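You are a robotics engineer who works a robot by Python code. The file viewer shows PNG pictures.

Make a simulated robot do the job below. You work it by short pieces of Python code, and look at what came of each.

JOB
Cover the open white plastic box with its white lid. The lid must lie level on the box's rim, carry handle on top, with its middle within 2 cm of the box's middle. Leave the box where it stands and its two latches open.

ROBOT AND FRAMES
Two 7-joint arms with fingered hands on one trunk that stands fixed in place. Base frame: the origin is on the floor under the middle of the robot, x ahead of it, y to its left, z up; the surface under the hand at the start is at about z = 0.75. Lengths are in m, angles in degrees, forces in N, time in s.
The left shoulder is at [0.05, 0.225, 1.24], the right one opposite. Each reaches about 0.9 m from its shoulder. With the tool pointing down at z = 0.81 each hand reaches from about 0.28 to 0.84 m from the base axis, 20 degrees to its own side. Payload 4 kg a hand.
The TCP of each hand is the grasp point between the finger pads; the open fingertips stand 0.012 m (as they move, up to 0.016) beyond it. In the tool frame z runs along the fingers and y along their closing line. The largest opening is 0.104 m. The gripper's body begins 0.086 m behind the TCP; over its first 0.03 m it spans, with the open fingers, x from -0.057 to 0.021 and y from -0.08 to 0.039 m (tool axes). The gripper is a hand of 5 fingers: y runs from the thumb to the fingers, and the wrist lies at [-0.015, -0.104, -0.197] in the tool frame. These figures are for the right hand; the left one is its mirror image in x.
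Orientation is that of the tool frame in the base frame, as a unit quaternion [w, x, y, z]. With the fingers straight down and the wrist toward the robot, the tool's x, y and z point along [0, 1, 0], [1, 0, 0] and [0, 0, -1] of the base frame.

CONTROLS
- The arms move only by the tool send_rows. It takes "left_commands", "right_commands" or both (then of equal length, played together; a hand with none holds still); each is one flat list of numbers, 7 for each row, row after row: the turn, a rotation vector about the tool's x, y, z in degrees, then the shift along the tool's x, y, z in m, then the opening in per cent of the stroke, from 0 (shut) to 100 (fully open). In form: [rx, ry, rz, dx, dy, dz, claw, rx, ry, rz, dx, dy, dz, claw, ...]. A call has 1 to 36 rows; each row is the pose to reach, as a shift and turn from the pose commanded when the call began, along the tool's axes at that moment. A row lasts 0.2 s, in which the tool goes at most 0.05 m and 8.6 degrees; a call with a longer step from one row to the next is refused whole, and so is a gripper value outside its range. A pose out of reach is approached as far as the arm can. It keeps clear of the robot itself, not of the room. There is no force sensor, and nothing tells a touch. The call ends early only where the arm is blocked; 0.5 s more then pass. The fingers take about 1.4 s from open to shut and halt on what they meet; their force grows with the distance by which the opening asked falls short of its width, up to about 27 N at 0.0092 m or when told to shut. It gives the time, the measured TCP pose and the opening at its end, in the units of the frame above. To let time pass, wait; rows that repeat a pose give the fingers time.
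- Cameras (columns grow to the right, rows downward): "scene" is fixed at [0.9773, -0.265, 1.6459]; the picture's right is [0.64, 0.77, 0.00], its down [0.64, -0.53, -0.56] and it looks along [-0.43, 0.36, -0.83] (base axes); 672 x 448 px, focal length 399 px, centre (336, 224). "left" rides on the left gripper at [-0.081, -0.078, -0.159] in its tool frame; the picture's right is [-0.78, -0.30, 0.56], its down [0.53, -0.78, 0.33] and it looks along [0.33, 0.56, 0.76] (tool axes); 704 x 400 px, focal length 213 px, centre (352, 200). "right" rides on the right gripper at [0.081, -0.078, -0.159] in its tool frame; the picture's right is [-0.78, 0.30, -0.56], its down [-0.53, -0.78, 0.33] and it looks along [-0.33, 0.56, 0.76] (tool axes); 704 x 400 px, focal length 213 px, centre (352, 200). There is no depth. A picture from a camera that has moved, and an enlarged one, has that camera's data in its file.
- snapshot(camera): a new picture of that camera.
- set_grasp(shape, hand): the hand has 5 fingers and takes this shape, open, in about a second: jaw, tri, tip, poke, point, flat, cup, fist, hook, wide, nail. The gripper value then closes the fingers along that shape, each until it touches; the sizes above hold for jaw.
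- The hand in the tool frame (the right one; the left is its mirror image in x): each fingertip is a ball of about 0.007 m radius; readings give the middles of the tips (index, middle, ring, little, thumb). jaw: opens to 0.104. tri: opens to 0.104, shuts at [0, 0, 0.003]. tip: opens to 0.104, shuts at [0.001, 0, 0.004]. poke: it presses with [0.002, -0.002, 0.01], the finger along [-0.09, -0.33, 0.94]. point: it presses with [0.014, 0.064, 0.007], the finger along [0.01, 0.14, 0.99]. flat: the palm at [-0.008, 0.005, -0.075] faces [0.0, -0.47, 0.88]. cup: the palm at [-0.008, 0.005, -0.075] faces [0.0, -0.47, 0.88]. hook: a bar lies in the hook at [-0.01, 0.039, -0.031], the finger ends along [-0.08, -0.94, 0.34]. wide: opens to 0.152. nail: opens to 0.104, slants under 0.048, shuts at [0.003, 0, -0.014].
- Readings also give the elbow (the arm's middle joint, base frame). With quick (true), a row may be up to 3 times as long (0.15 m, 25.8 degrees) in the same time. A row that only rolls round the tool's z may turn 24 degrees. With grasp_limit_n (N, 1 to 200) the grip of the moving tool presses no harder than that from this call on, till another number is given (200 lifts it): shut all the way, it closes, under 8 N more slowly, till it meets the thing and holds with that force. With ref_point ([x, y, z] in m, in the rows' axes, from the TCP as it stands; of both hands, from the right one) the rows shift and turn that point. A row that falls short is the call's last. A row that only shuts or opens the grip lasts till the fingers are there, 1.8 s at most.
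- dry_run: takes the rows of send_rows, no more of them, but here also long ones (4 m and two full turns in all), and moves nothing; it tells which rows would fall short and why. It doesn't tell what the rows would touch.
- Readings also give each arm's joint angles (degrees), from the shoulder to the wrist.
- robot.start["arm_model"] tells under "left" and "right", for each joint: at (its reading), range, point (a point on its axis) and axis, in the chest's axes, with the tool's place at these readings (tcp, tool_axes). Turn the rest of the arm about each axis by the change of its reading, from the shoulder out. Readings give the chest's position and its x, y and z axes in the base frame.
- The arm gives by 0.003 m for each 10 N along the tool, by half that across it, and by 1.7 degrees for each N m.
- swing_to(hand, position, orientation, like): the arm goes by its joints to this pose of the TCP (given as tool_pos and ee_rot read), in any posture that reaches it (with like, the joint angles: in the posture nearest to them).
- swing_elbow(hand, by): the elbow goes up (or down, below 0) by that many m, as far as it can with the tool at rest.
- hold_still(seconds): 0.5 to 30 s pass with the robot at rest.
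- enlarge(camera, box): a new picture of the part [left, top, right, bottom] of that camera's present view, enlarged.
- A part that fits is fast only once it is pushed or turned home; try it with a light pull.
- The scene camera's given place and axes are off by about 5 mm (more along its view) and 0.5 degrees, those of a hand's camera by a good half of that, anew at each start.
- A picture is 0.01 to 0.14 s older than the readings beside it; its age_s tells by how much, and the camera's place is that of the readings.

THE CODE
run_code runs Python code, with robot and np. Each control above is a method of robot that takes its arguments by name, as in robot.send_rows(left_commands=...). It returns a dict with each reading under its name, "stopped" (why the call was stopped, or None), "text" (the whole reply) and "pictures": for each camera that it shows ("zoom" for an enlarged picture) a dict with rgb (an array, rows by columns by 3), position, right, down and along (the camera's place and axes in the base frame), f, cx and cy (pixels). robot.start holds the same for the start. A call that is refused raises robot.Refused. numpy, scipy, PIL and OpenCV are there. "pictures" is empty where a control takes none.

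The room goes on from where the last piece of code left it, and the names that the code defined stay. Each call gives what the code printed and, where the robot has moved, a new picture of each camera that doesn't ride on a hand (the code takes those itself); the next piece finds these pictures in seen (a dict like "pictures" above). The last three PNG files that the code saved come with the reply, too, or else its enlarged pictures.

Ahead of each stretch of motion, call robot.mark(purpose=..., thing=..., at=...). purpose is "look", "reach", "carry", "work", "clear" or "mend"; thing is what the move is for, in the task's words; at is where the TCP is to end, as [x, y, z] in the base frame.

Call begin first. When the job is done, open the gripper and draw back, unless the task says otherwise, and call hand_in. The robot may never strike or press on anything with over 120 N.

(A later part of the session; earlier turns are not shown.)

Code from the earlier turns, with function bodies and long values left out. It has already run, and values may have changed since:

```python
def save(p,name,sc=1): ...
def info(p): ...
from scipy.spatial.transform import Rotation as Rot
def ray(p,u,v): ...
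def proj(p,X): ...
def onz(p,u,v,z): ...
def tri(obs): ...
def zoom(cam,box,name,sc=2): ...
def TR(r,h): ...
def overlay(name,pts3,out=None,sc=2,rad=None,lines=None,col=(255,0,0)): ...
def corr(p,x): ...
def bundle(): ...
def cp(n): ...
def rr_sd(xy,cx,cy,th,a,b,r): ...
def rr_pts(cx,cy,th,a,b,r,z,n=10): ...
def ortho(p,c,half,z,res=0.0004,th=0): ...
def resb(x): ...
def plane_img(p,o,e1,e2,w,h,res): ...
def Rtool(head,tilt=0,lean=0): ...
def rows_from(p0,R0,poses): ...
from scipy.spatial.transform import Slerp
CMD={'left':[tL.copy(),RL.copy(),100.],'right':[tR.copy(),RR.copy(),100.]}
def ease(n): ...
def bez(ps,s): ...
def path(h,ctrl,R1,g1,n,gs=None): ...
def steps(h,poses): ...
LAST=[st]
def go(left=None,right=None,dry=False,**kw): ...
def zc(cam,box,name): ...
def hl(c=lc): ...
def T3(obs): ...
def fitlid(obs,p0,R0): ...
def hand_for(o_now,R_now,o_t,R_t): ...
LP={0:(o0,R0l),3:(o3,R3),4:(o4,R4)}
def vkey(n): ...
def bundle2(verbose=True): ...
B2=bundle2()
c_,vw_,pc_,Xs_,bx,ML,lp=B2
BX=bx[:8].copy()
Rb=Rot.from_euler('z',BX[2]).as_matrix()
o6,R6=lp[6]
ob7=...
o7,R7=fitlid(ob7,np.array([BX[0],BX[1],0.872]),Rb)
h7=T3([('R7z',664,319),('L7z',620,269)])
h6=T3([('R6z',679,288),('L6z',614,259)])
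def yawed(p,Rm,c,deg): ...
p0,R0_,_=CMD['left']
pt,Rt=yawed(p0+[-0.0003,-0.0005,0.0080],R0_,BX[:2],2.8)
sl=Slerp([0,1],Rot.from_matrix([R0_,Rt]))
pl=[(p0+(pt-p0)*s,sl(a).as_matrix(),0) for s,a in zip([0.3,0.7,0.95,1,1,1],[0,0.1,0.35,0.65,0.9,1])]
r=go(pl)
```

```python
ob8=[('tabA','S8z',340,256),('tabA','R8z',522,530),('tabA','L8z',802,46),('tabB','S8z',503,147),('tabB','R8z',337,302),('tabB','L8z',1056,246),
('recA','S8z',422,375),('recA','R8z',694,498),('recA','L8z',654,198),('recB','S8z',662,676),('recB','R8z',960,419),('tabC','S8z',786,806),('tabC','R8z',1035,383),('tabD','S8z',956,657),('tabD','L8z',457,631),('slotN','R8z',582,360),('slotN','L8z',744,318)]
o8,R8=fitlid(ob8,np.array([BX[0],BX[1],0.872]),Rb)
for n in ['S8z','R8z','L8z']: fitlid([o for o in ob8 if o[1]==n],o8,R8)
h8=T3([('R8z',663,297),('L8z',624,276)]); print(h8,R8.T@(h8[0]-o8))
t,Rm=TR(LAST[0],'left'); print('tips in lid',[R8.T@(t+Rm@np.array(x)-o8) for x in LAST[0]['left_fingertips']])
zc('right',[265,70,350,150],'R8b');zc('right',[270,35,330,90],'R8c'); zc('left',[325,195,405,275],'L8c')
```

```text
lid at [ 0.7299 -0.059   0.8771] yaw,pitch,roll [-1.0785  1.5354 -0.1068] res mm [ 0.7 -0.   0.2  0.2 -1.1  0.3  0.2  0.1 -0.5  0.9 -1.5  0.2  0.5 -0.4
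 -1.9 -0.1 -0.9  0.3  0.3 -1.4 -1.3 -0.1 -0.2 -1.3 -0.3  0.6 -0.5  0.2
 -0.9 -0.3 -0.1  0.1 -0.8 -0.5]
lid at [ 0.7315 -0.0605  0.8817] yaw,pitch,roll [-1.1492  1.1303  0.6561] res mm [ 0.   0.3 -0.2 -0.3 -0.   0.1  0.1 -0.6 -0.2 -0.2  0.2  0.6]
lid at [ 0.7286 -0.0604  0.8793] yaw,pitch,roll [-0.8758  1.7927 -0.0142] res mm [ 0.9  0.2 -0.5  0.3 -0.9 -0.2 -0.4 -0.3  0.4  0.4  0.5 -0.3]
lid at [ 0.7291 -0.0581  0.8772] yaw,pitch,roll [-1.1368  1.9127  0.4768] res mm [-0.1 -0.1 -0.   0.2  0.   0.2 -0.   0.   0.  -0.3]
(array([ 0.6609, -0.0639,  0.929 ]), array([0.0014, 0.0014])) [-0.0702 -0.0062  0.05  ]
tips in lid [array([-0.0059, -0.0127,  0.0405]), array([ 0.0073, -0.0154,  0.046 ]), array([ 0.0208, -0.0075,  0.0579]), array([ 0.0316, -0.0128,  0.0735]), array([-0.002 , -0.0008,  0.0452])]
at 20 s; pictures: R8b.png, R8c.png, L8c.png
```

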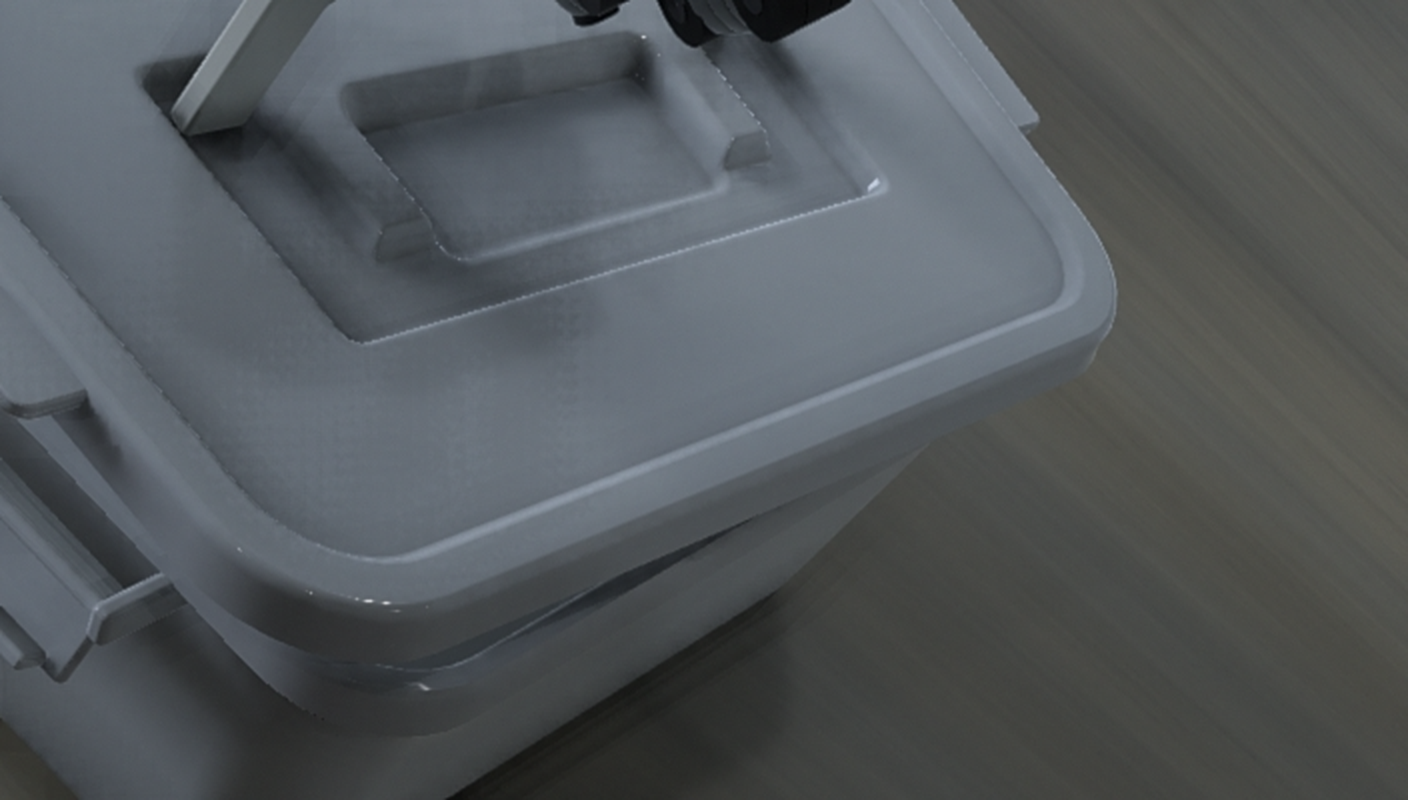

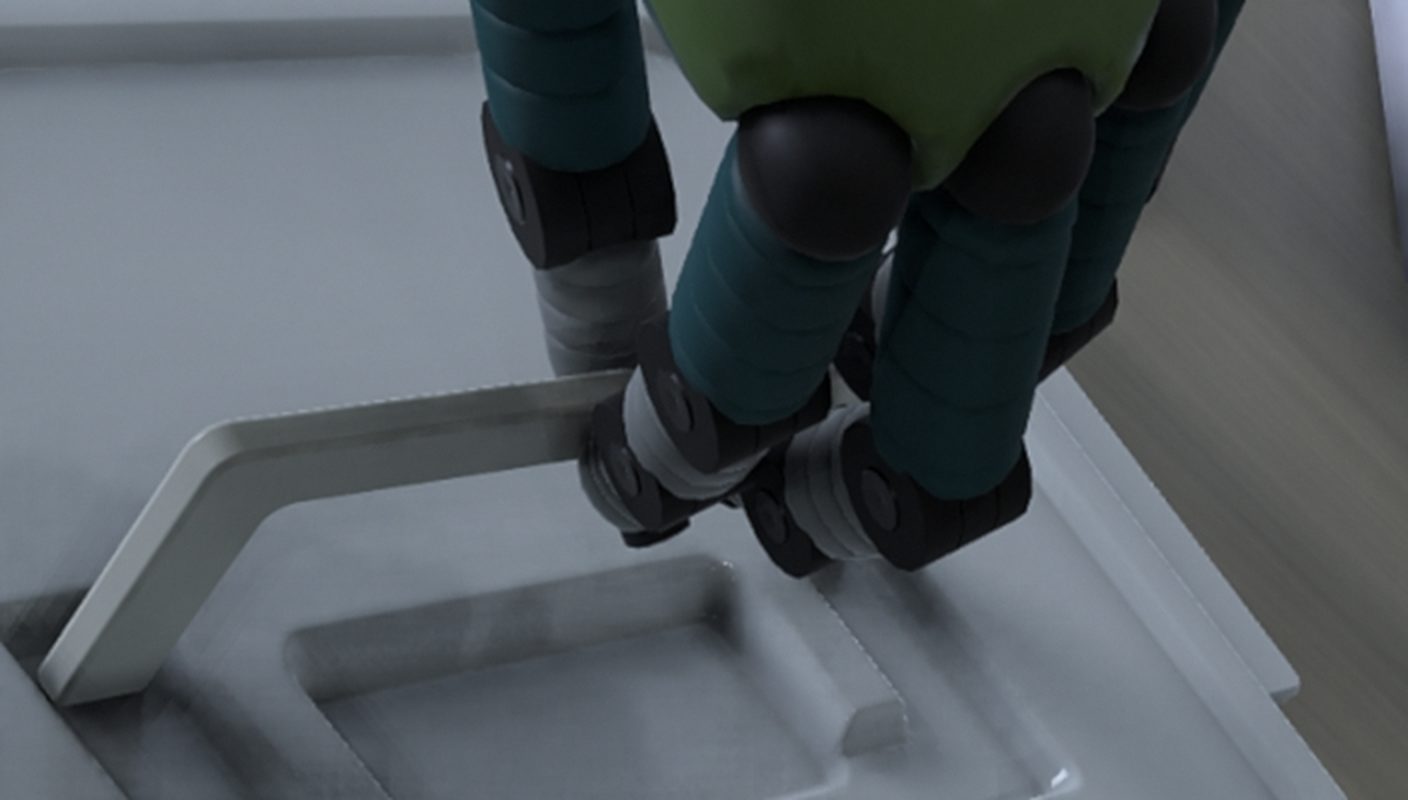

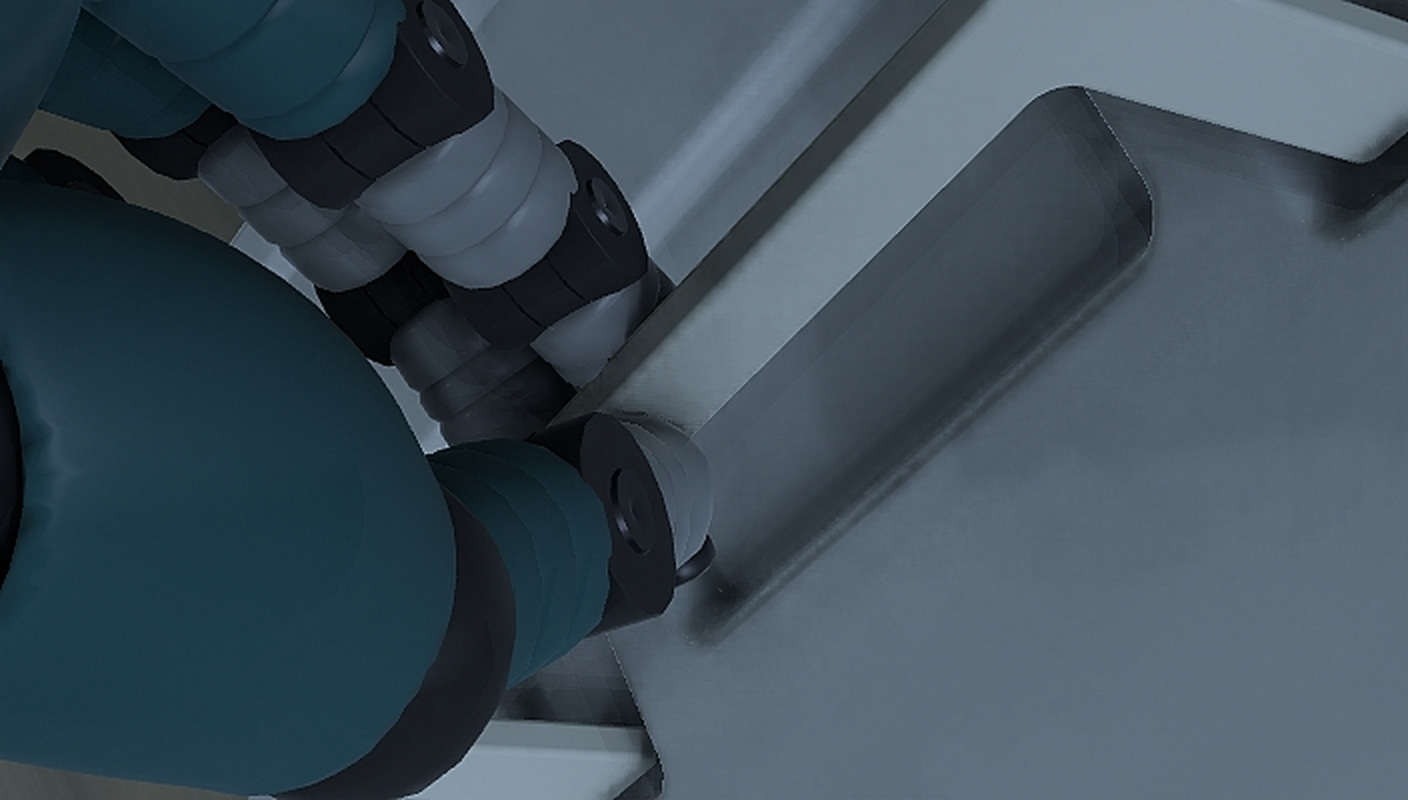

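```python
p0,R0_,_=CMD['left']
pt,Rt=yawed(p0+[0.0020,-0.0022,0.0005],R0_,BX[:2],4.5)
pl=path('left',[pt],Rt,0,6)
robot.mark(purpose='mend',thing='white lid, turned in the pinch',at=[float(x) for x in pt])
r=go(pl); print(r['left_fingertips'])
zc('scene',[255,215,435,385],'S9z'); zc('right',[180,5,370,165],'R9z'); zc('left',[310,80,640,390],'L9z')
```

```text
left max step (np.float64(0.0008812883707996871), np.float64(1.125))
left pos [ 0.7294 -0.0679  0.9246] err mm [-0.897   0.7119 -0.168 ] rot err [-0.1217 -0.0099  0.0332] open 0.0 joints [76.7, -3.5, -80.3, 30.3, 95.5, -51.7, -70.0] elbow [0.3899, 0.1855, 1.1638]
stopped None time 21.5
[[-0.008, 0.0059, 0.0049], [0.0104, 0.0079, 0.004], [0.0268, -0.0017, -0.0011], [0.0427, 0.002, -0.0121], [0.0006, -0.0069, 0.0029]]
at 21 s; pictures: scene, S9z.png, R9z.png, L9z.png
```

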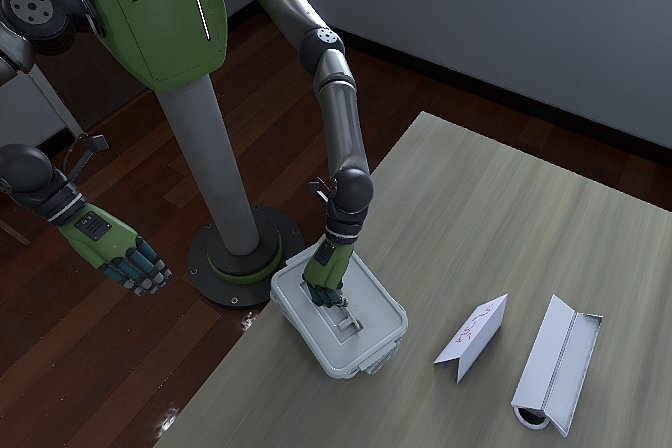

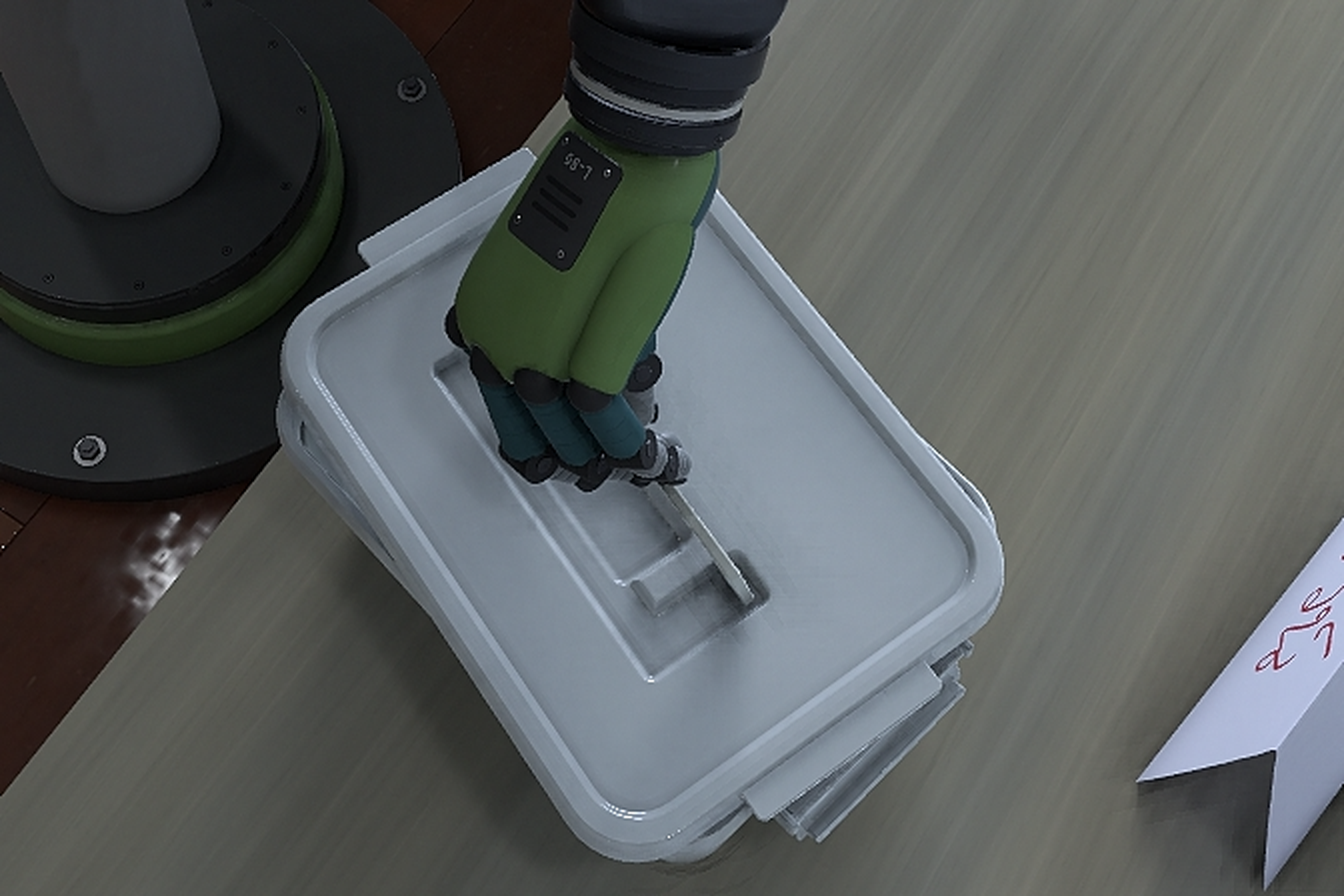

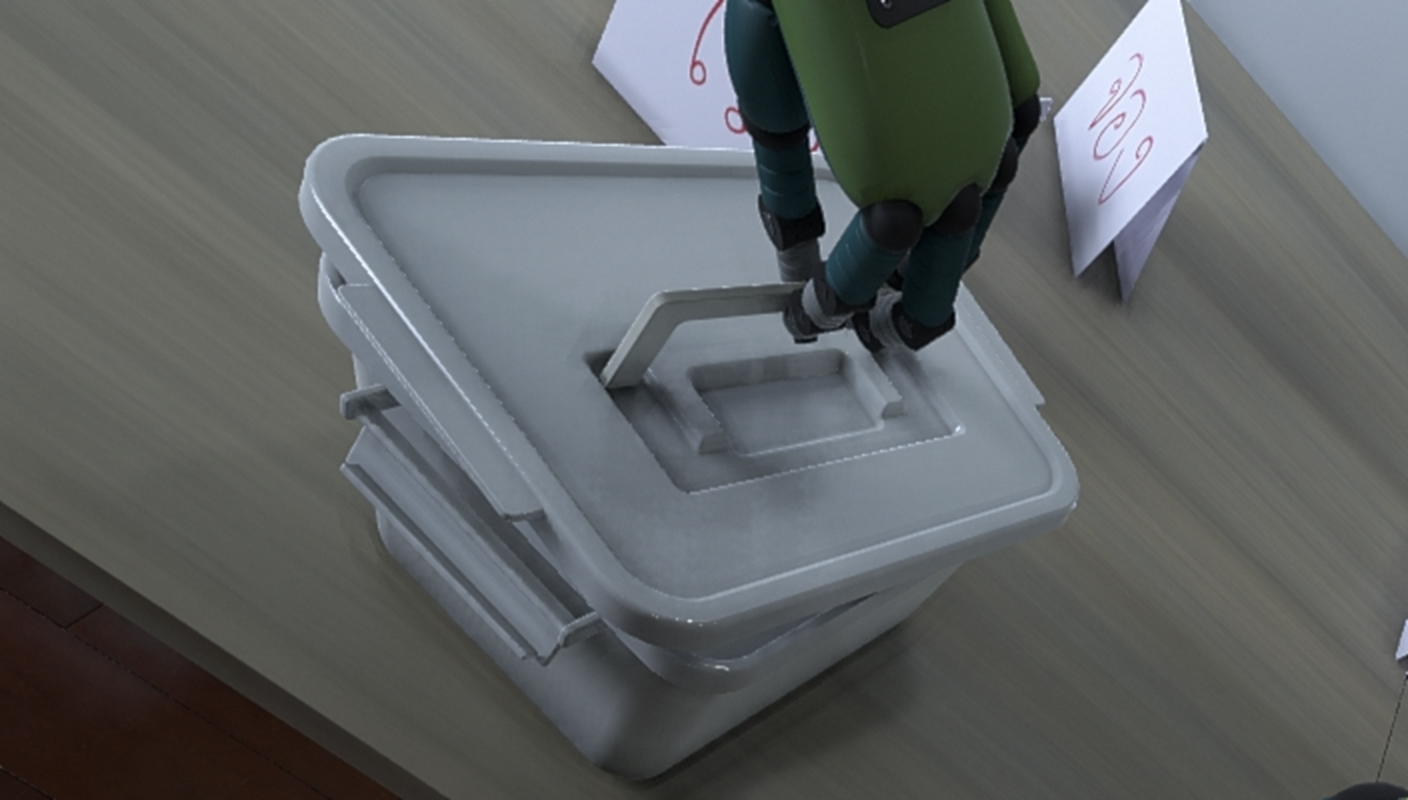

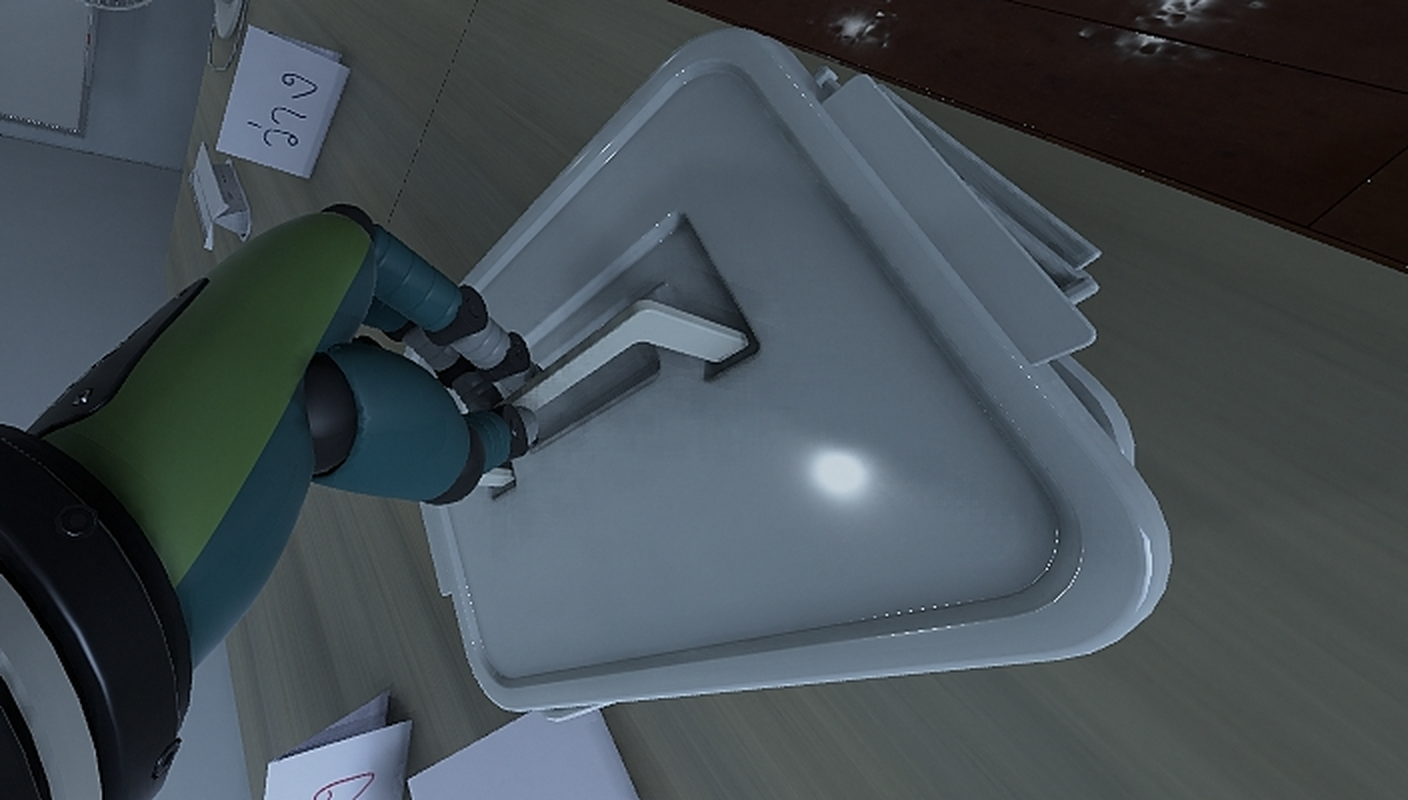

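```python
ob9=[('tabA','S9z',357,246),('tabA','R9z',507,518),('tabA','L9z',865,72),('tabB','S9z',527,147),('tabB','R9z',336,288),('tabB','L9z',1098,340),
('recA','S9z',430,367),('recA','R9z',686,494),('recA','L9z',684,210),('recB','S9z',650,684),('recB','R9z',967,431),('tabC','S9z',762,823),('tabC','R9z',1045,401),('tabD','S9z',942,686),('tabD','L9z',442,596),('slotN','R9z',583,355),('slotN','L9z',762,350)]
o9,R9=fitlid(ob9,np.array([BX[0],BX[1],0.872]),Rb)
h9=T3([('R9z',660,294),('L9z',643,301)]); print(h9,R9.T@(h9[0]-o9))
t,Rm=TR(LAST[0],'left'); print('tips in lid',[R9.T@(t+Rm@np.array(x)-o9) for x in LAST[0]['left_fingertips']])
print('latch lip',T3([('R1z',320,405),('L5z',1130,335),('Rbox',444,602)]))
zc('right',[270,35,330,90],'R9c'); zc('left',[325,195,405,275],'L9c'); zc('scene',[300,265,370,335],'S9c')
```

```text
lid at [ 0.7318 -0.0613  0.8767] yaw,pitch,roll [-4.5052  1.4923 -0.5132] res mm [-1.3  0.5  0.5 -0.9 -0.1  0.9 -2.3  0.3  0.4  0.2  0.9  1.4 -1.   1.
 -1.1 -0.4 -0.7  0.9 -0.9 -0.9 -0.7  0.4 -0.  -1.2  1.1  0.9 -0.2 -0.5
  0.1  0.3  0.3 -0.1 -0.3  1.4]
(array([ 0.6606, -0.0632,  0.9299]), array([0.0008, 0.0008])) [-0.0722 -0.008   0.0513]
tips in lid [array([-0.0081, -0.0131,  0.0398]), array([ 0.0089, -0.0137,  0.0471]), array([ 0.0212, -0.0035,  0.0586]), array([ 0.0325, -0.0071,  0.0743]), array([-0.0024, -0.    ,  0.0458])]
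latch lip (array([ 0.5857, -0.0302,  0.8418]), array([0.0004, 0.0006, 0.0005]))
at 21 s; pictures: R9c.png, L9c.png, S9c.png
```

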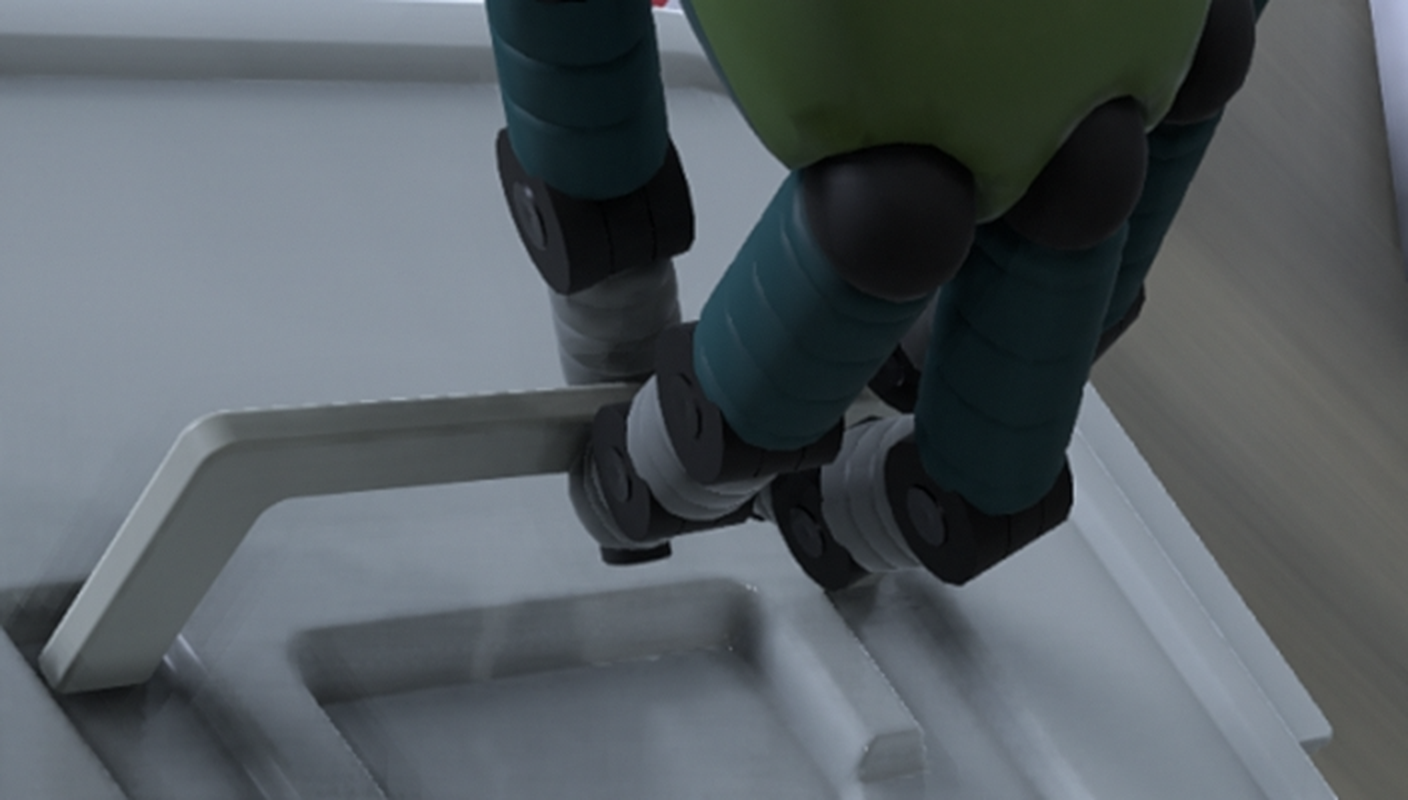

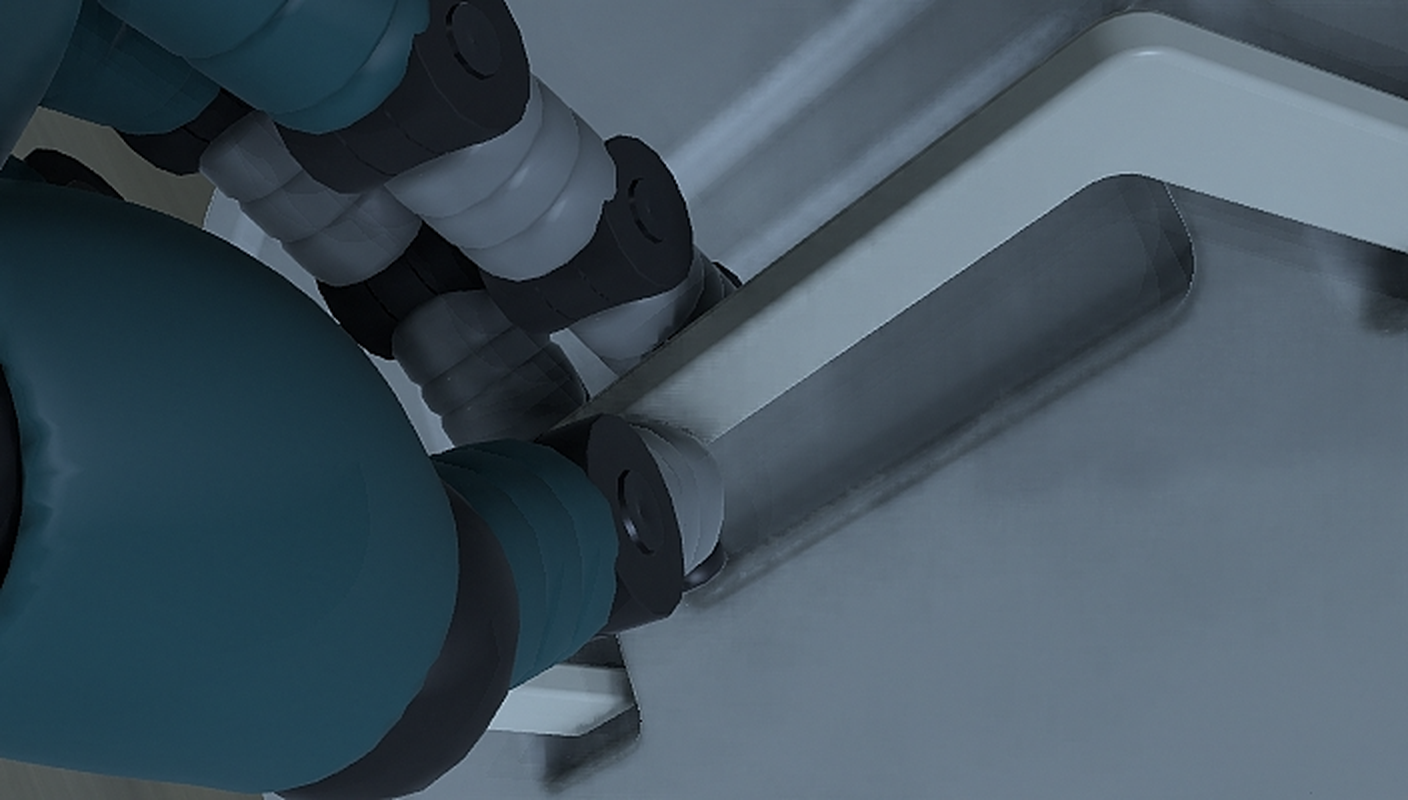

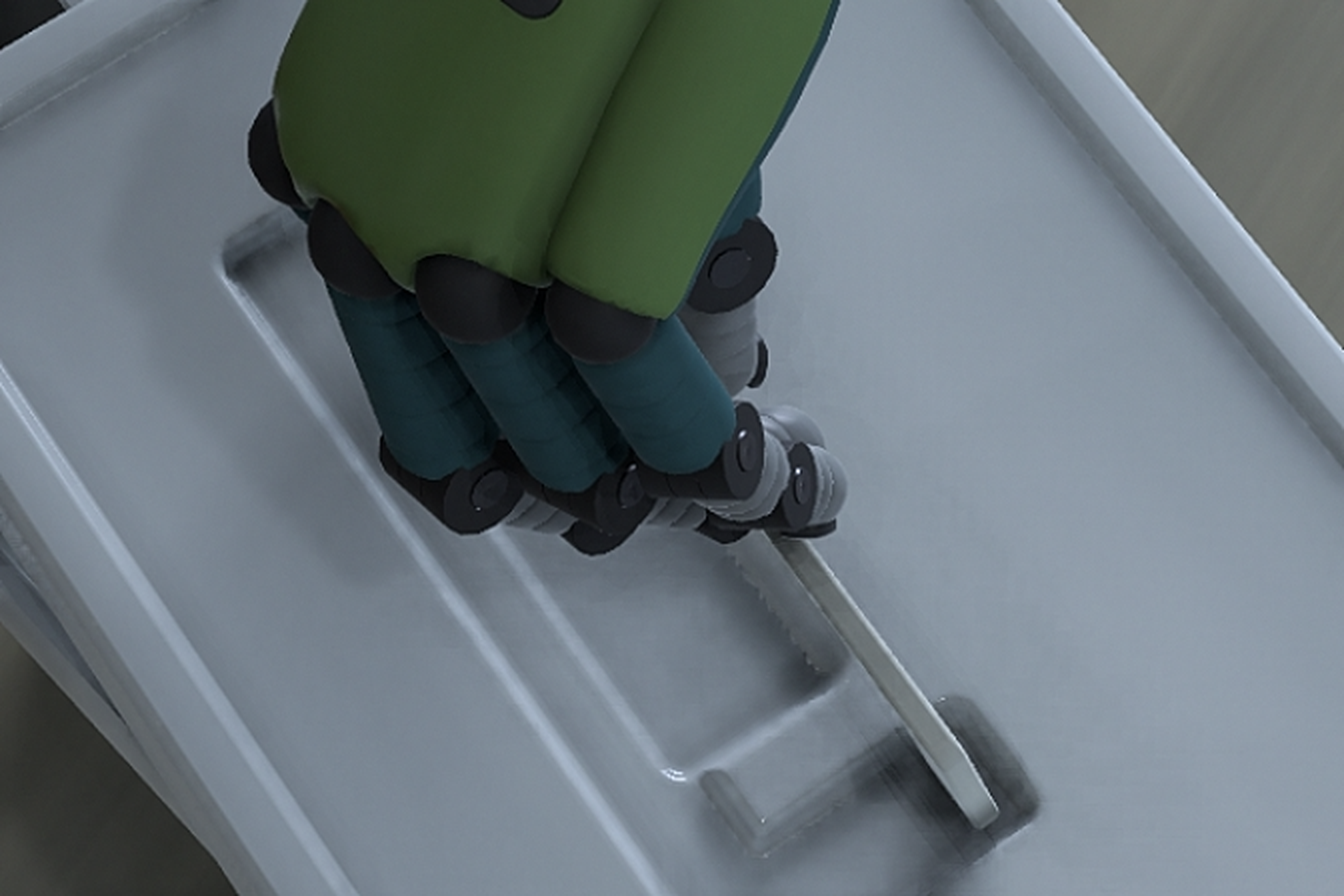

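```python
p0,R0_,_=CMD['left']
pt,Rt=yawed(p0+[0.0005,-0.0002,0.0],R0_,BX[:2],8.0)
pl=path('left',[pt],Rt,0,7)
robot.mark(purpose='mend',thing='white lid, turned in the pinch',at=[float(x) for x in pt])
r=go(pl); print(r['left_fingertips'])
zc('scene',[255,215,435,385],'S10z'); zc('right',[180,5,370,165],'R10z'); zc('left',[310,80,640,390],'L10z')
```

```text
left max step (np.float64(0.0003499818025255155), np.float64(1.780167471650515))
left pos [ 0.7324 -0.0697  0.9249] err mm [ 0.566  -0.7543  0.132 ] rot err [ 0.0058 -0.0435  0.0951] open 0.0 joints [77.3, -2.1, -83.7, 35.0, 90.1, -47.9, -55.4] elbow [0.3908, 0.192, 1.1665]
stopped None time 23.4
[[-0.0087, 0.0058, 0.0052], [0.0109, 0.0081, 0.0044], [0.0268, -0.0017, -0.0011], [0.0427, 0.002, -0.0121], [-0.0018, -0.0073, 0.0025]]
at 23 s; pictures: scene, S10z.png, R10z.png, L10z.png
```

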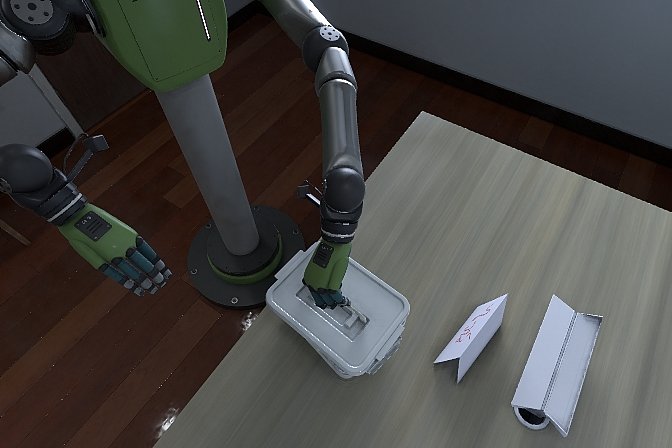

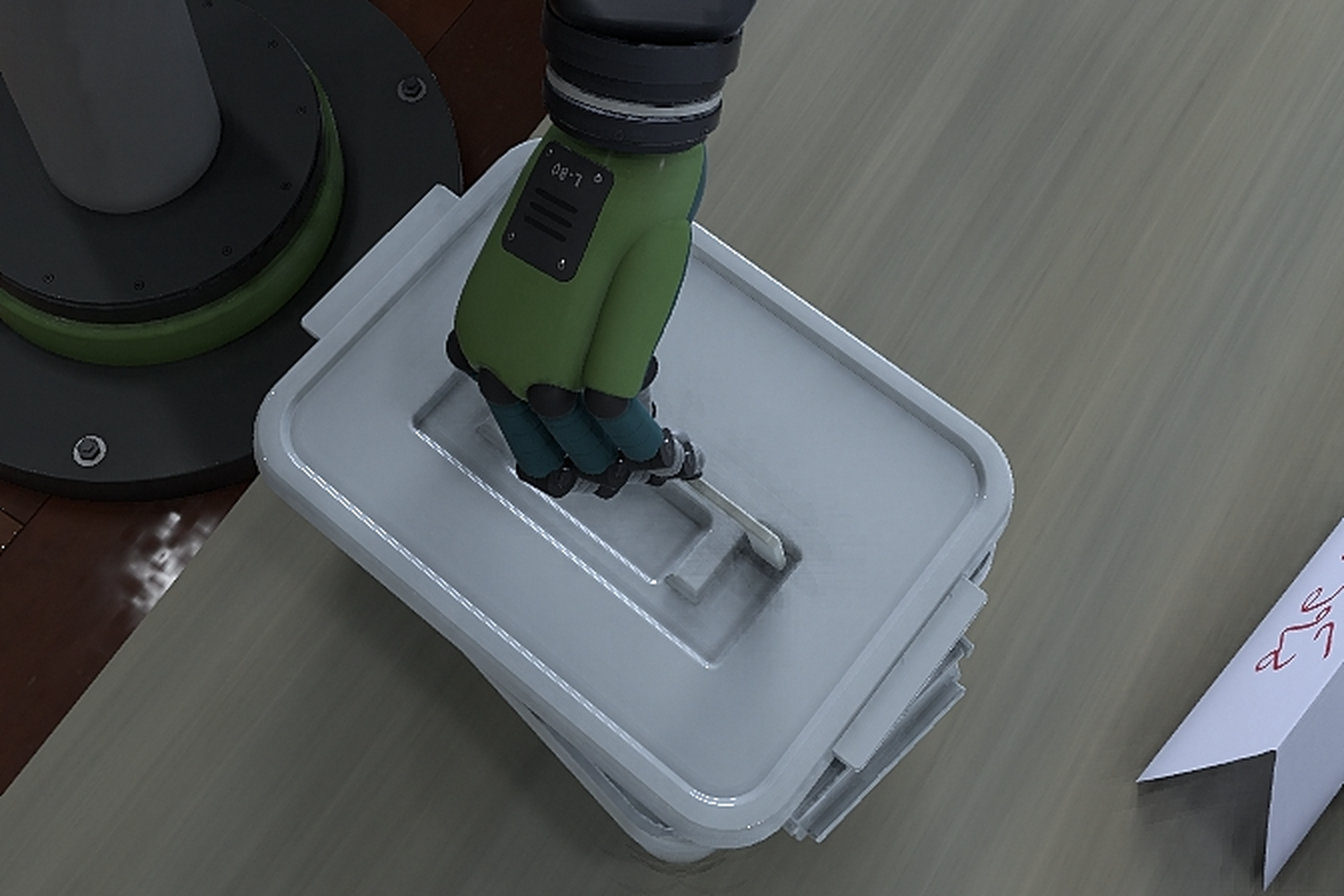

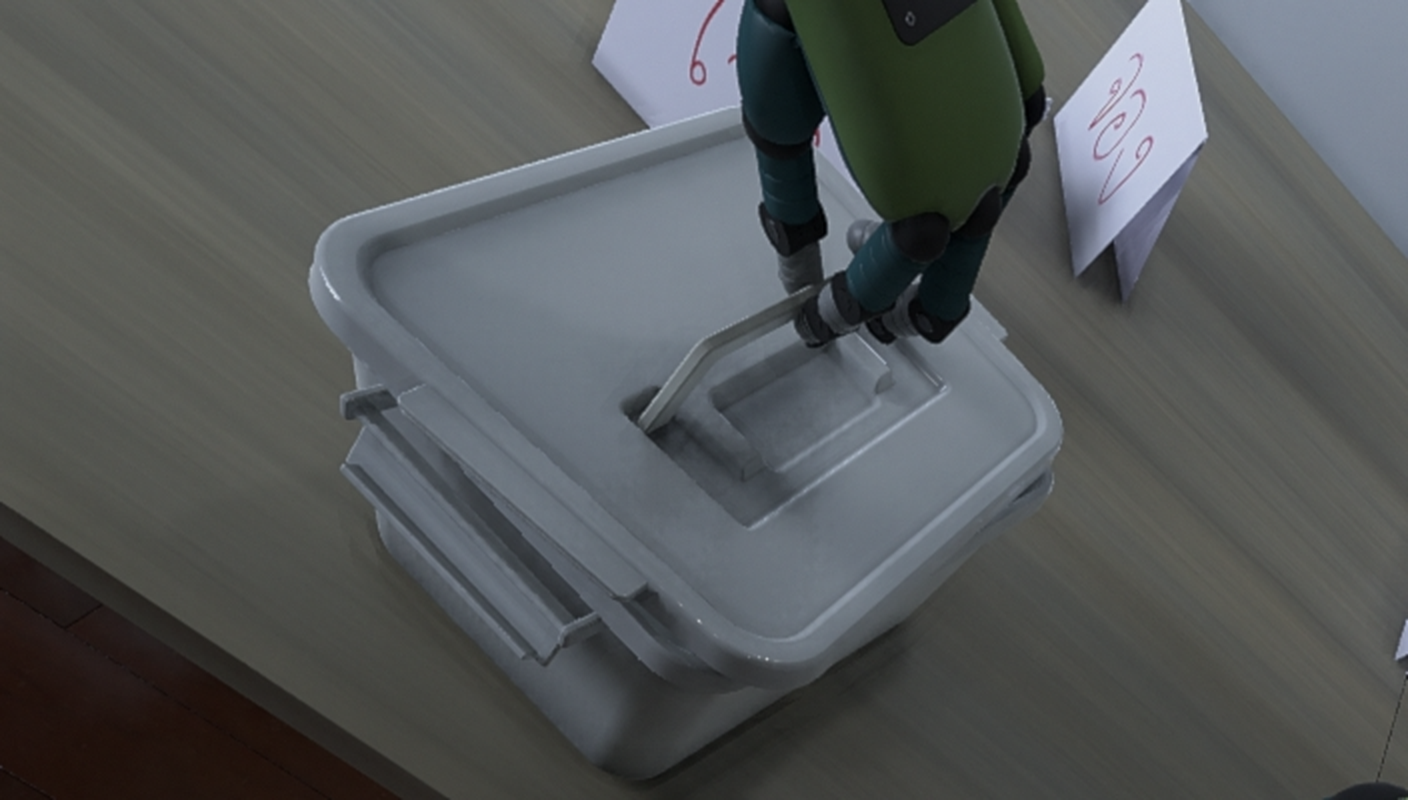

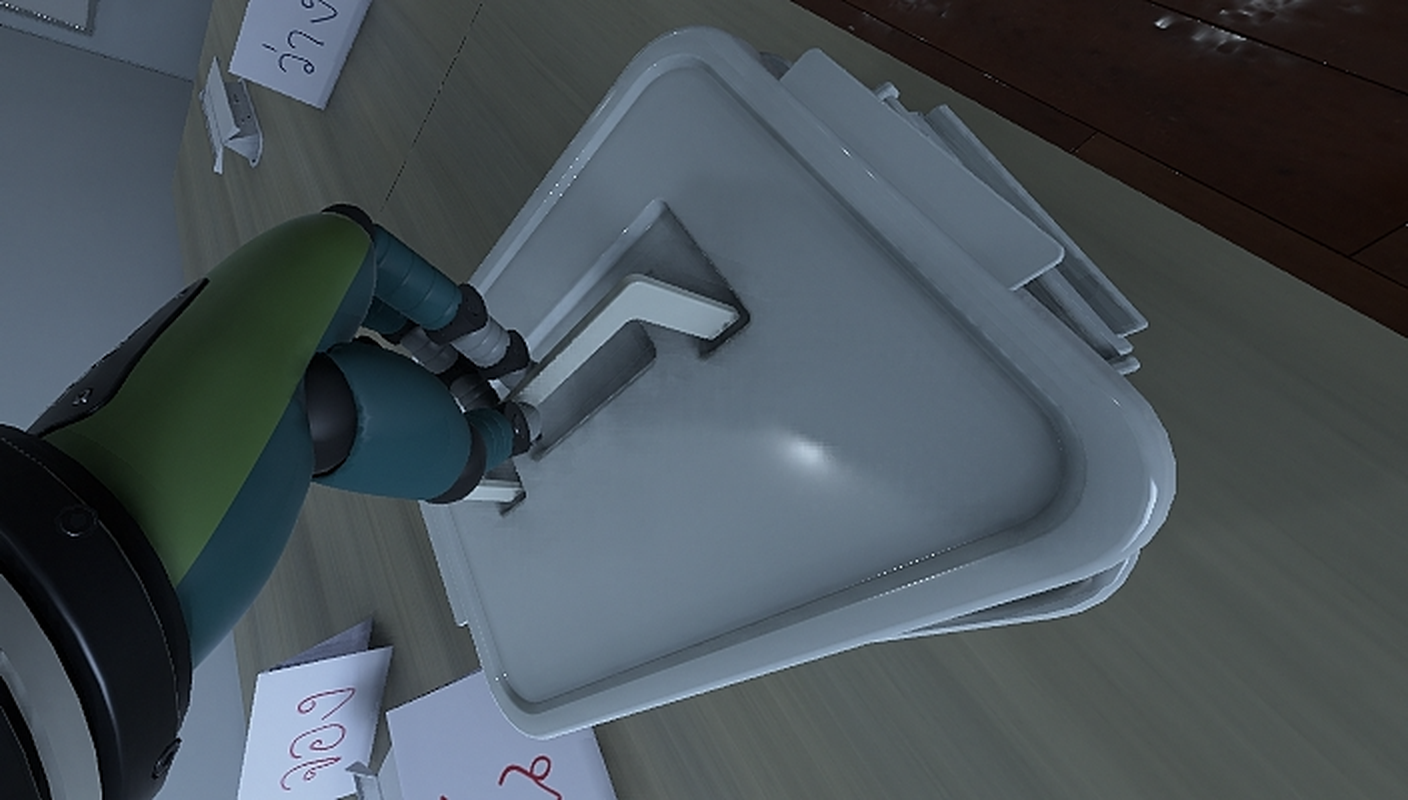

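```python
ob10=[('tabA','S10z',300,322),('tabA','R10z',626,597),('tabA','L10z',817,46),('tabB','S10z',438,183),('tabB','R10z',396,397),('tabB','L10z',1066,254),
('recA','S10z',411,423),('recA','R10z',751,529),('recA','L10z',660,196),('recB','S10z',711,670),('recB','R10z',950,388),('tabC','S10z',859,772),('tabC','R10z',1007,332),('tabD','S10z',988,597),('tabD','L10z',457,626),('slotN','R10z',619,406),('slotN','L10z',752,317)]
o10,R10=fitlid(ob10,np.array([BX[0],BX[1],0.872]),Rb)
h10=T3([('R10z',704,345),('L10z',633,277)]); print(h10,R10.T@(h10[0]-o10))
t,Rm=TR(LAST[0],'left'); print('tips in lid',[R10.T@(t+Rm@np.array(x)-o10) for x in LAST[0]['left_fingertips']])
print('bar direction in the tool frame',Rm.T@R10[:,0], np.degrees(np.arcsin((Rm.T@R10[:,0])[1])))
```

```text
lid at [ 0.7322 -0.0613  0.8771] yaw,pitch,roll [10.9357  1.3014  0.2166] res mm [-0.2  0.2 -0.4  0.1 -0.9  0.4 -0.1  0.1  0.7 -0.1  0.4  0.1 -1.1  0.4
 -0.6 -0.2  0.6  1.  -0.1 -0.2  0.6 -0.2 -0.5 -0.5  0.9  0.6 -0.3 -0.7
  0.9  0.2  1.  -0.5 -0.1  0.7]
(array([ 0.6648, -0.081 ,  0.9277]), array([0.0001, 0.0001])) [-0.071  -0.0064  0.049 ]
tips in lid [array([-0.0087, -0.0132,  0.0394]), array([ 0.0092, -0.0162,  0.047 ]), array([ 0.0222, -0.0074,  0.0586]), array([ 0.033 , -0.0124,  0.0743]), array([-0.0032, -0.0006,  0.0454])]
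bar direction in the tool frame [ 0.9324 -0.0085  0.3614] -0.48879405181726493
at 23 s; pictures: none, as the robot has not moved
```

```python
p0,R0_,_=CMD['left']
pt,Rt=yawed(p0+[0.0,-0.0002,-0.0020],R0_,BX[:2],-7.5)
sl=Slerp([0,1],Rot.from_matrix([R0_,Rt]))
pl=[(np.r_[p0[:2]+(pt-p0)[:2]*a,p0[2]+(pt-p0)[2]*s],sl(a).as_matrix(),0) for a,s in zip(ease(6),[0,0,0,0.1,0.5,1])]
robot.mark(purpose='mend',thing='white lid, turned in the pinch',at=[float(x) for x in pt])
r=go(pl,grasp_limit_n=8); print(r['left_fingertips'])
zc('scene',[255,215,435,385],'S11z'); zc('right',[180,5,370,165],'R11z'); zc('left',[310,80,640,390],'L11z')
```

```text
left max step (np.float64(0.0010022495701830696), np.float64(1.8750000000000022))
left pos [ 0.7299 -0.0687  0.9229] err mm [-0.9351  0.3228  0.132 ] rot err [-0.1244 -0.1507  0.2247] open 0.0 joints [76.4, -3.6, -79.7, 30.2, 94.2, -51.4, -69.1] elbow [0.3896, 0.1828, 1.1603]
stopped None time 24.9
[[-0.0059, 0.0066, 0.0055], [0.0109, 0.0081, 0.0044], [0.0268, -0.0017, -0.0011], [0.0427, 0.002, -0.0121], [0.0004, -0.0089, 0.0022]]
at 25 s; pictures: scene, S11z.png, R11z.png, L11z.png
```

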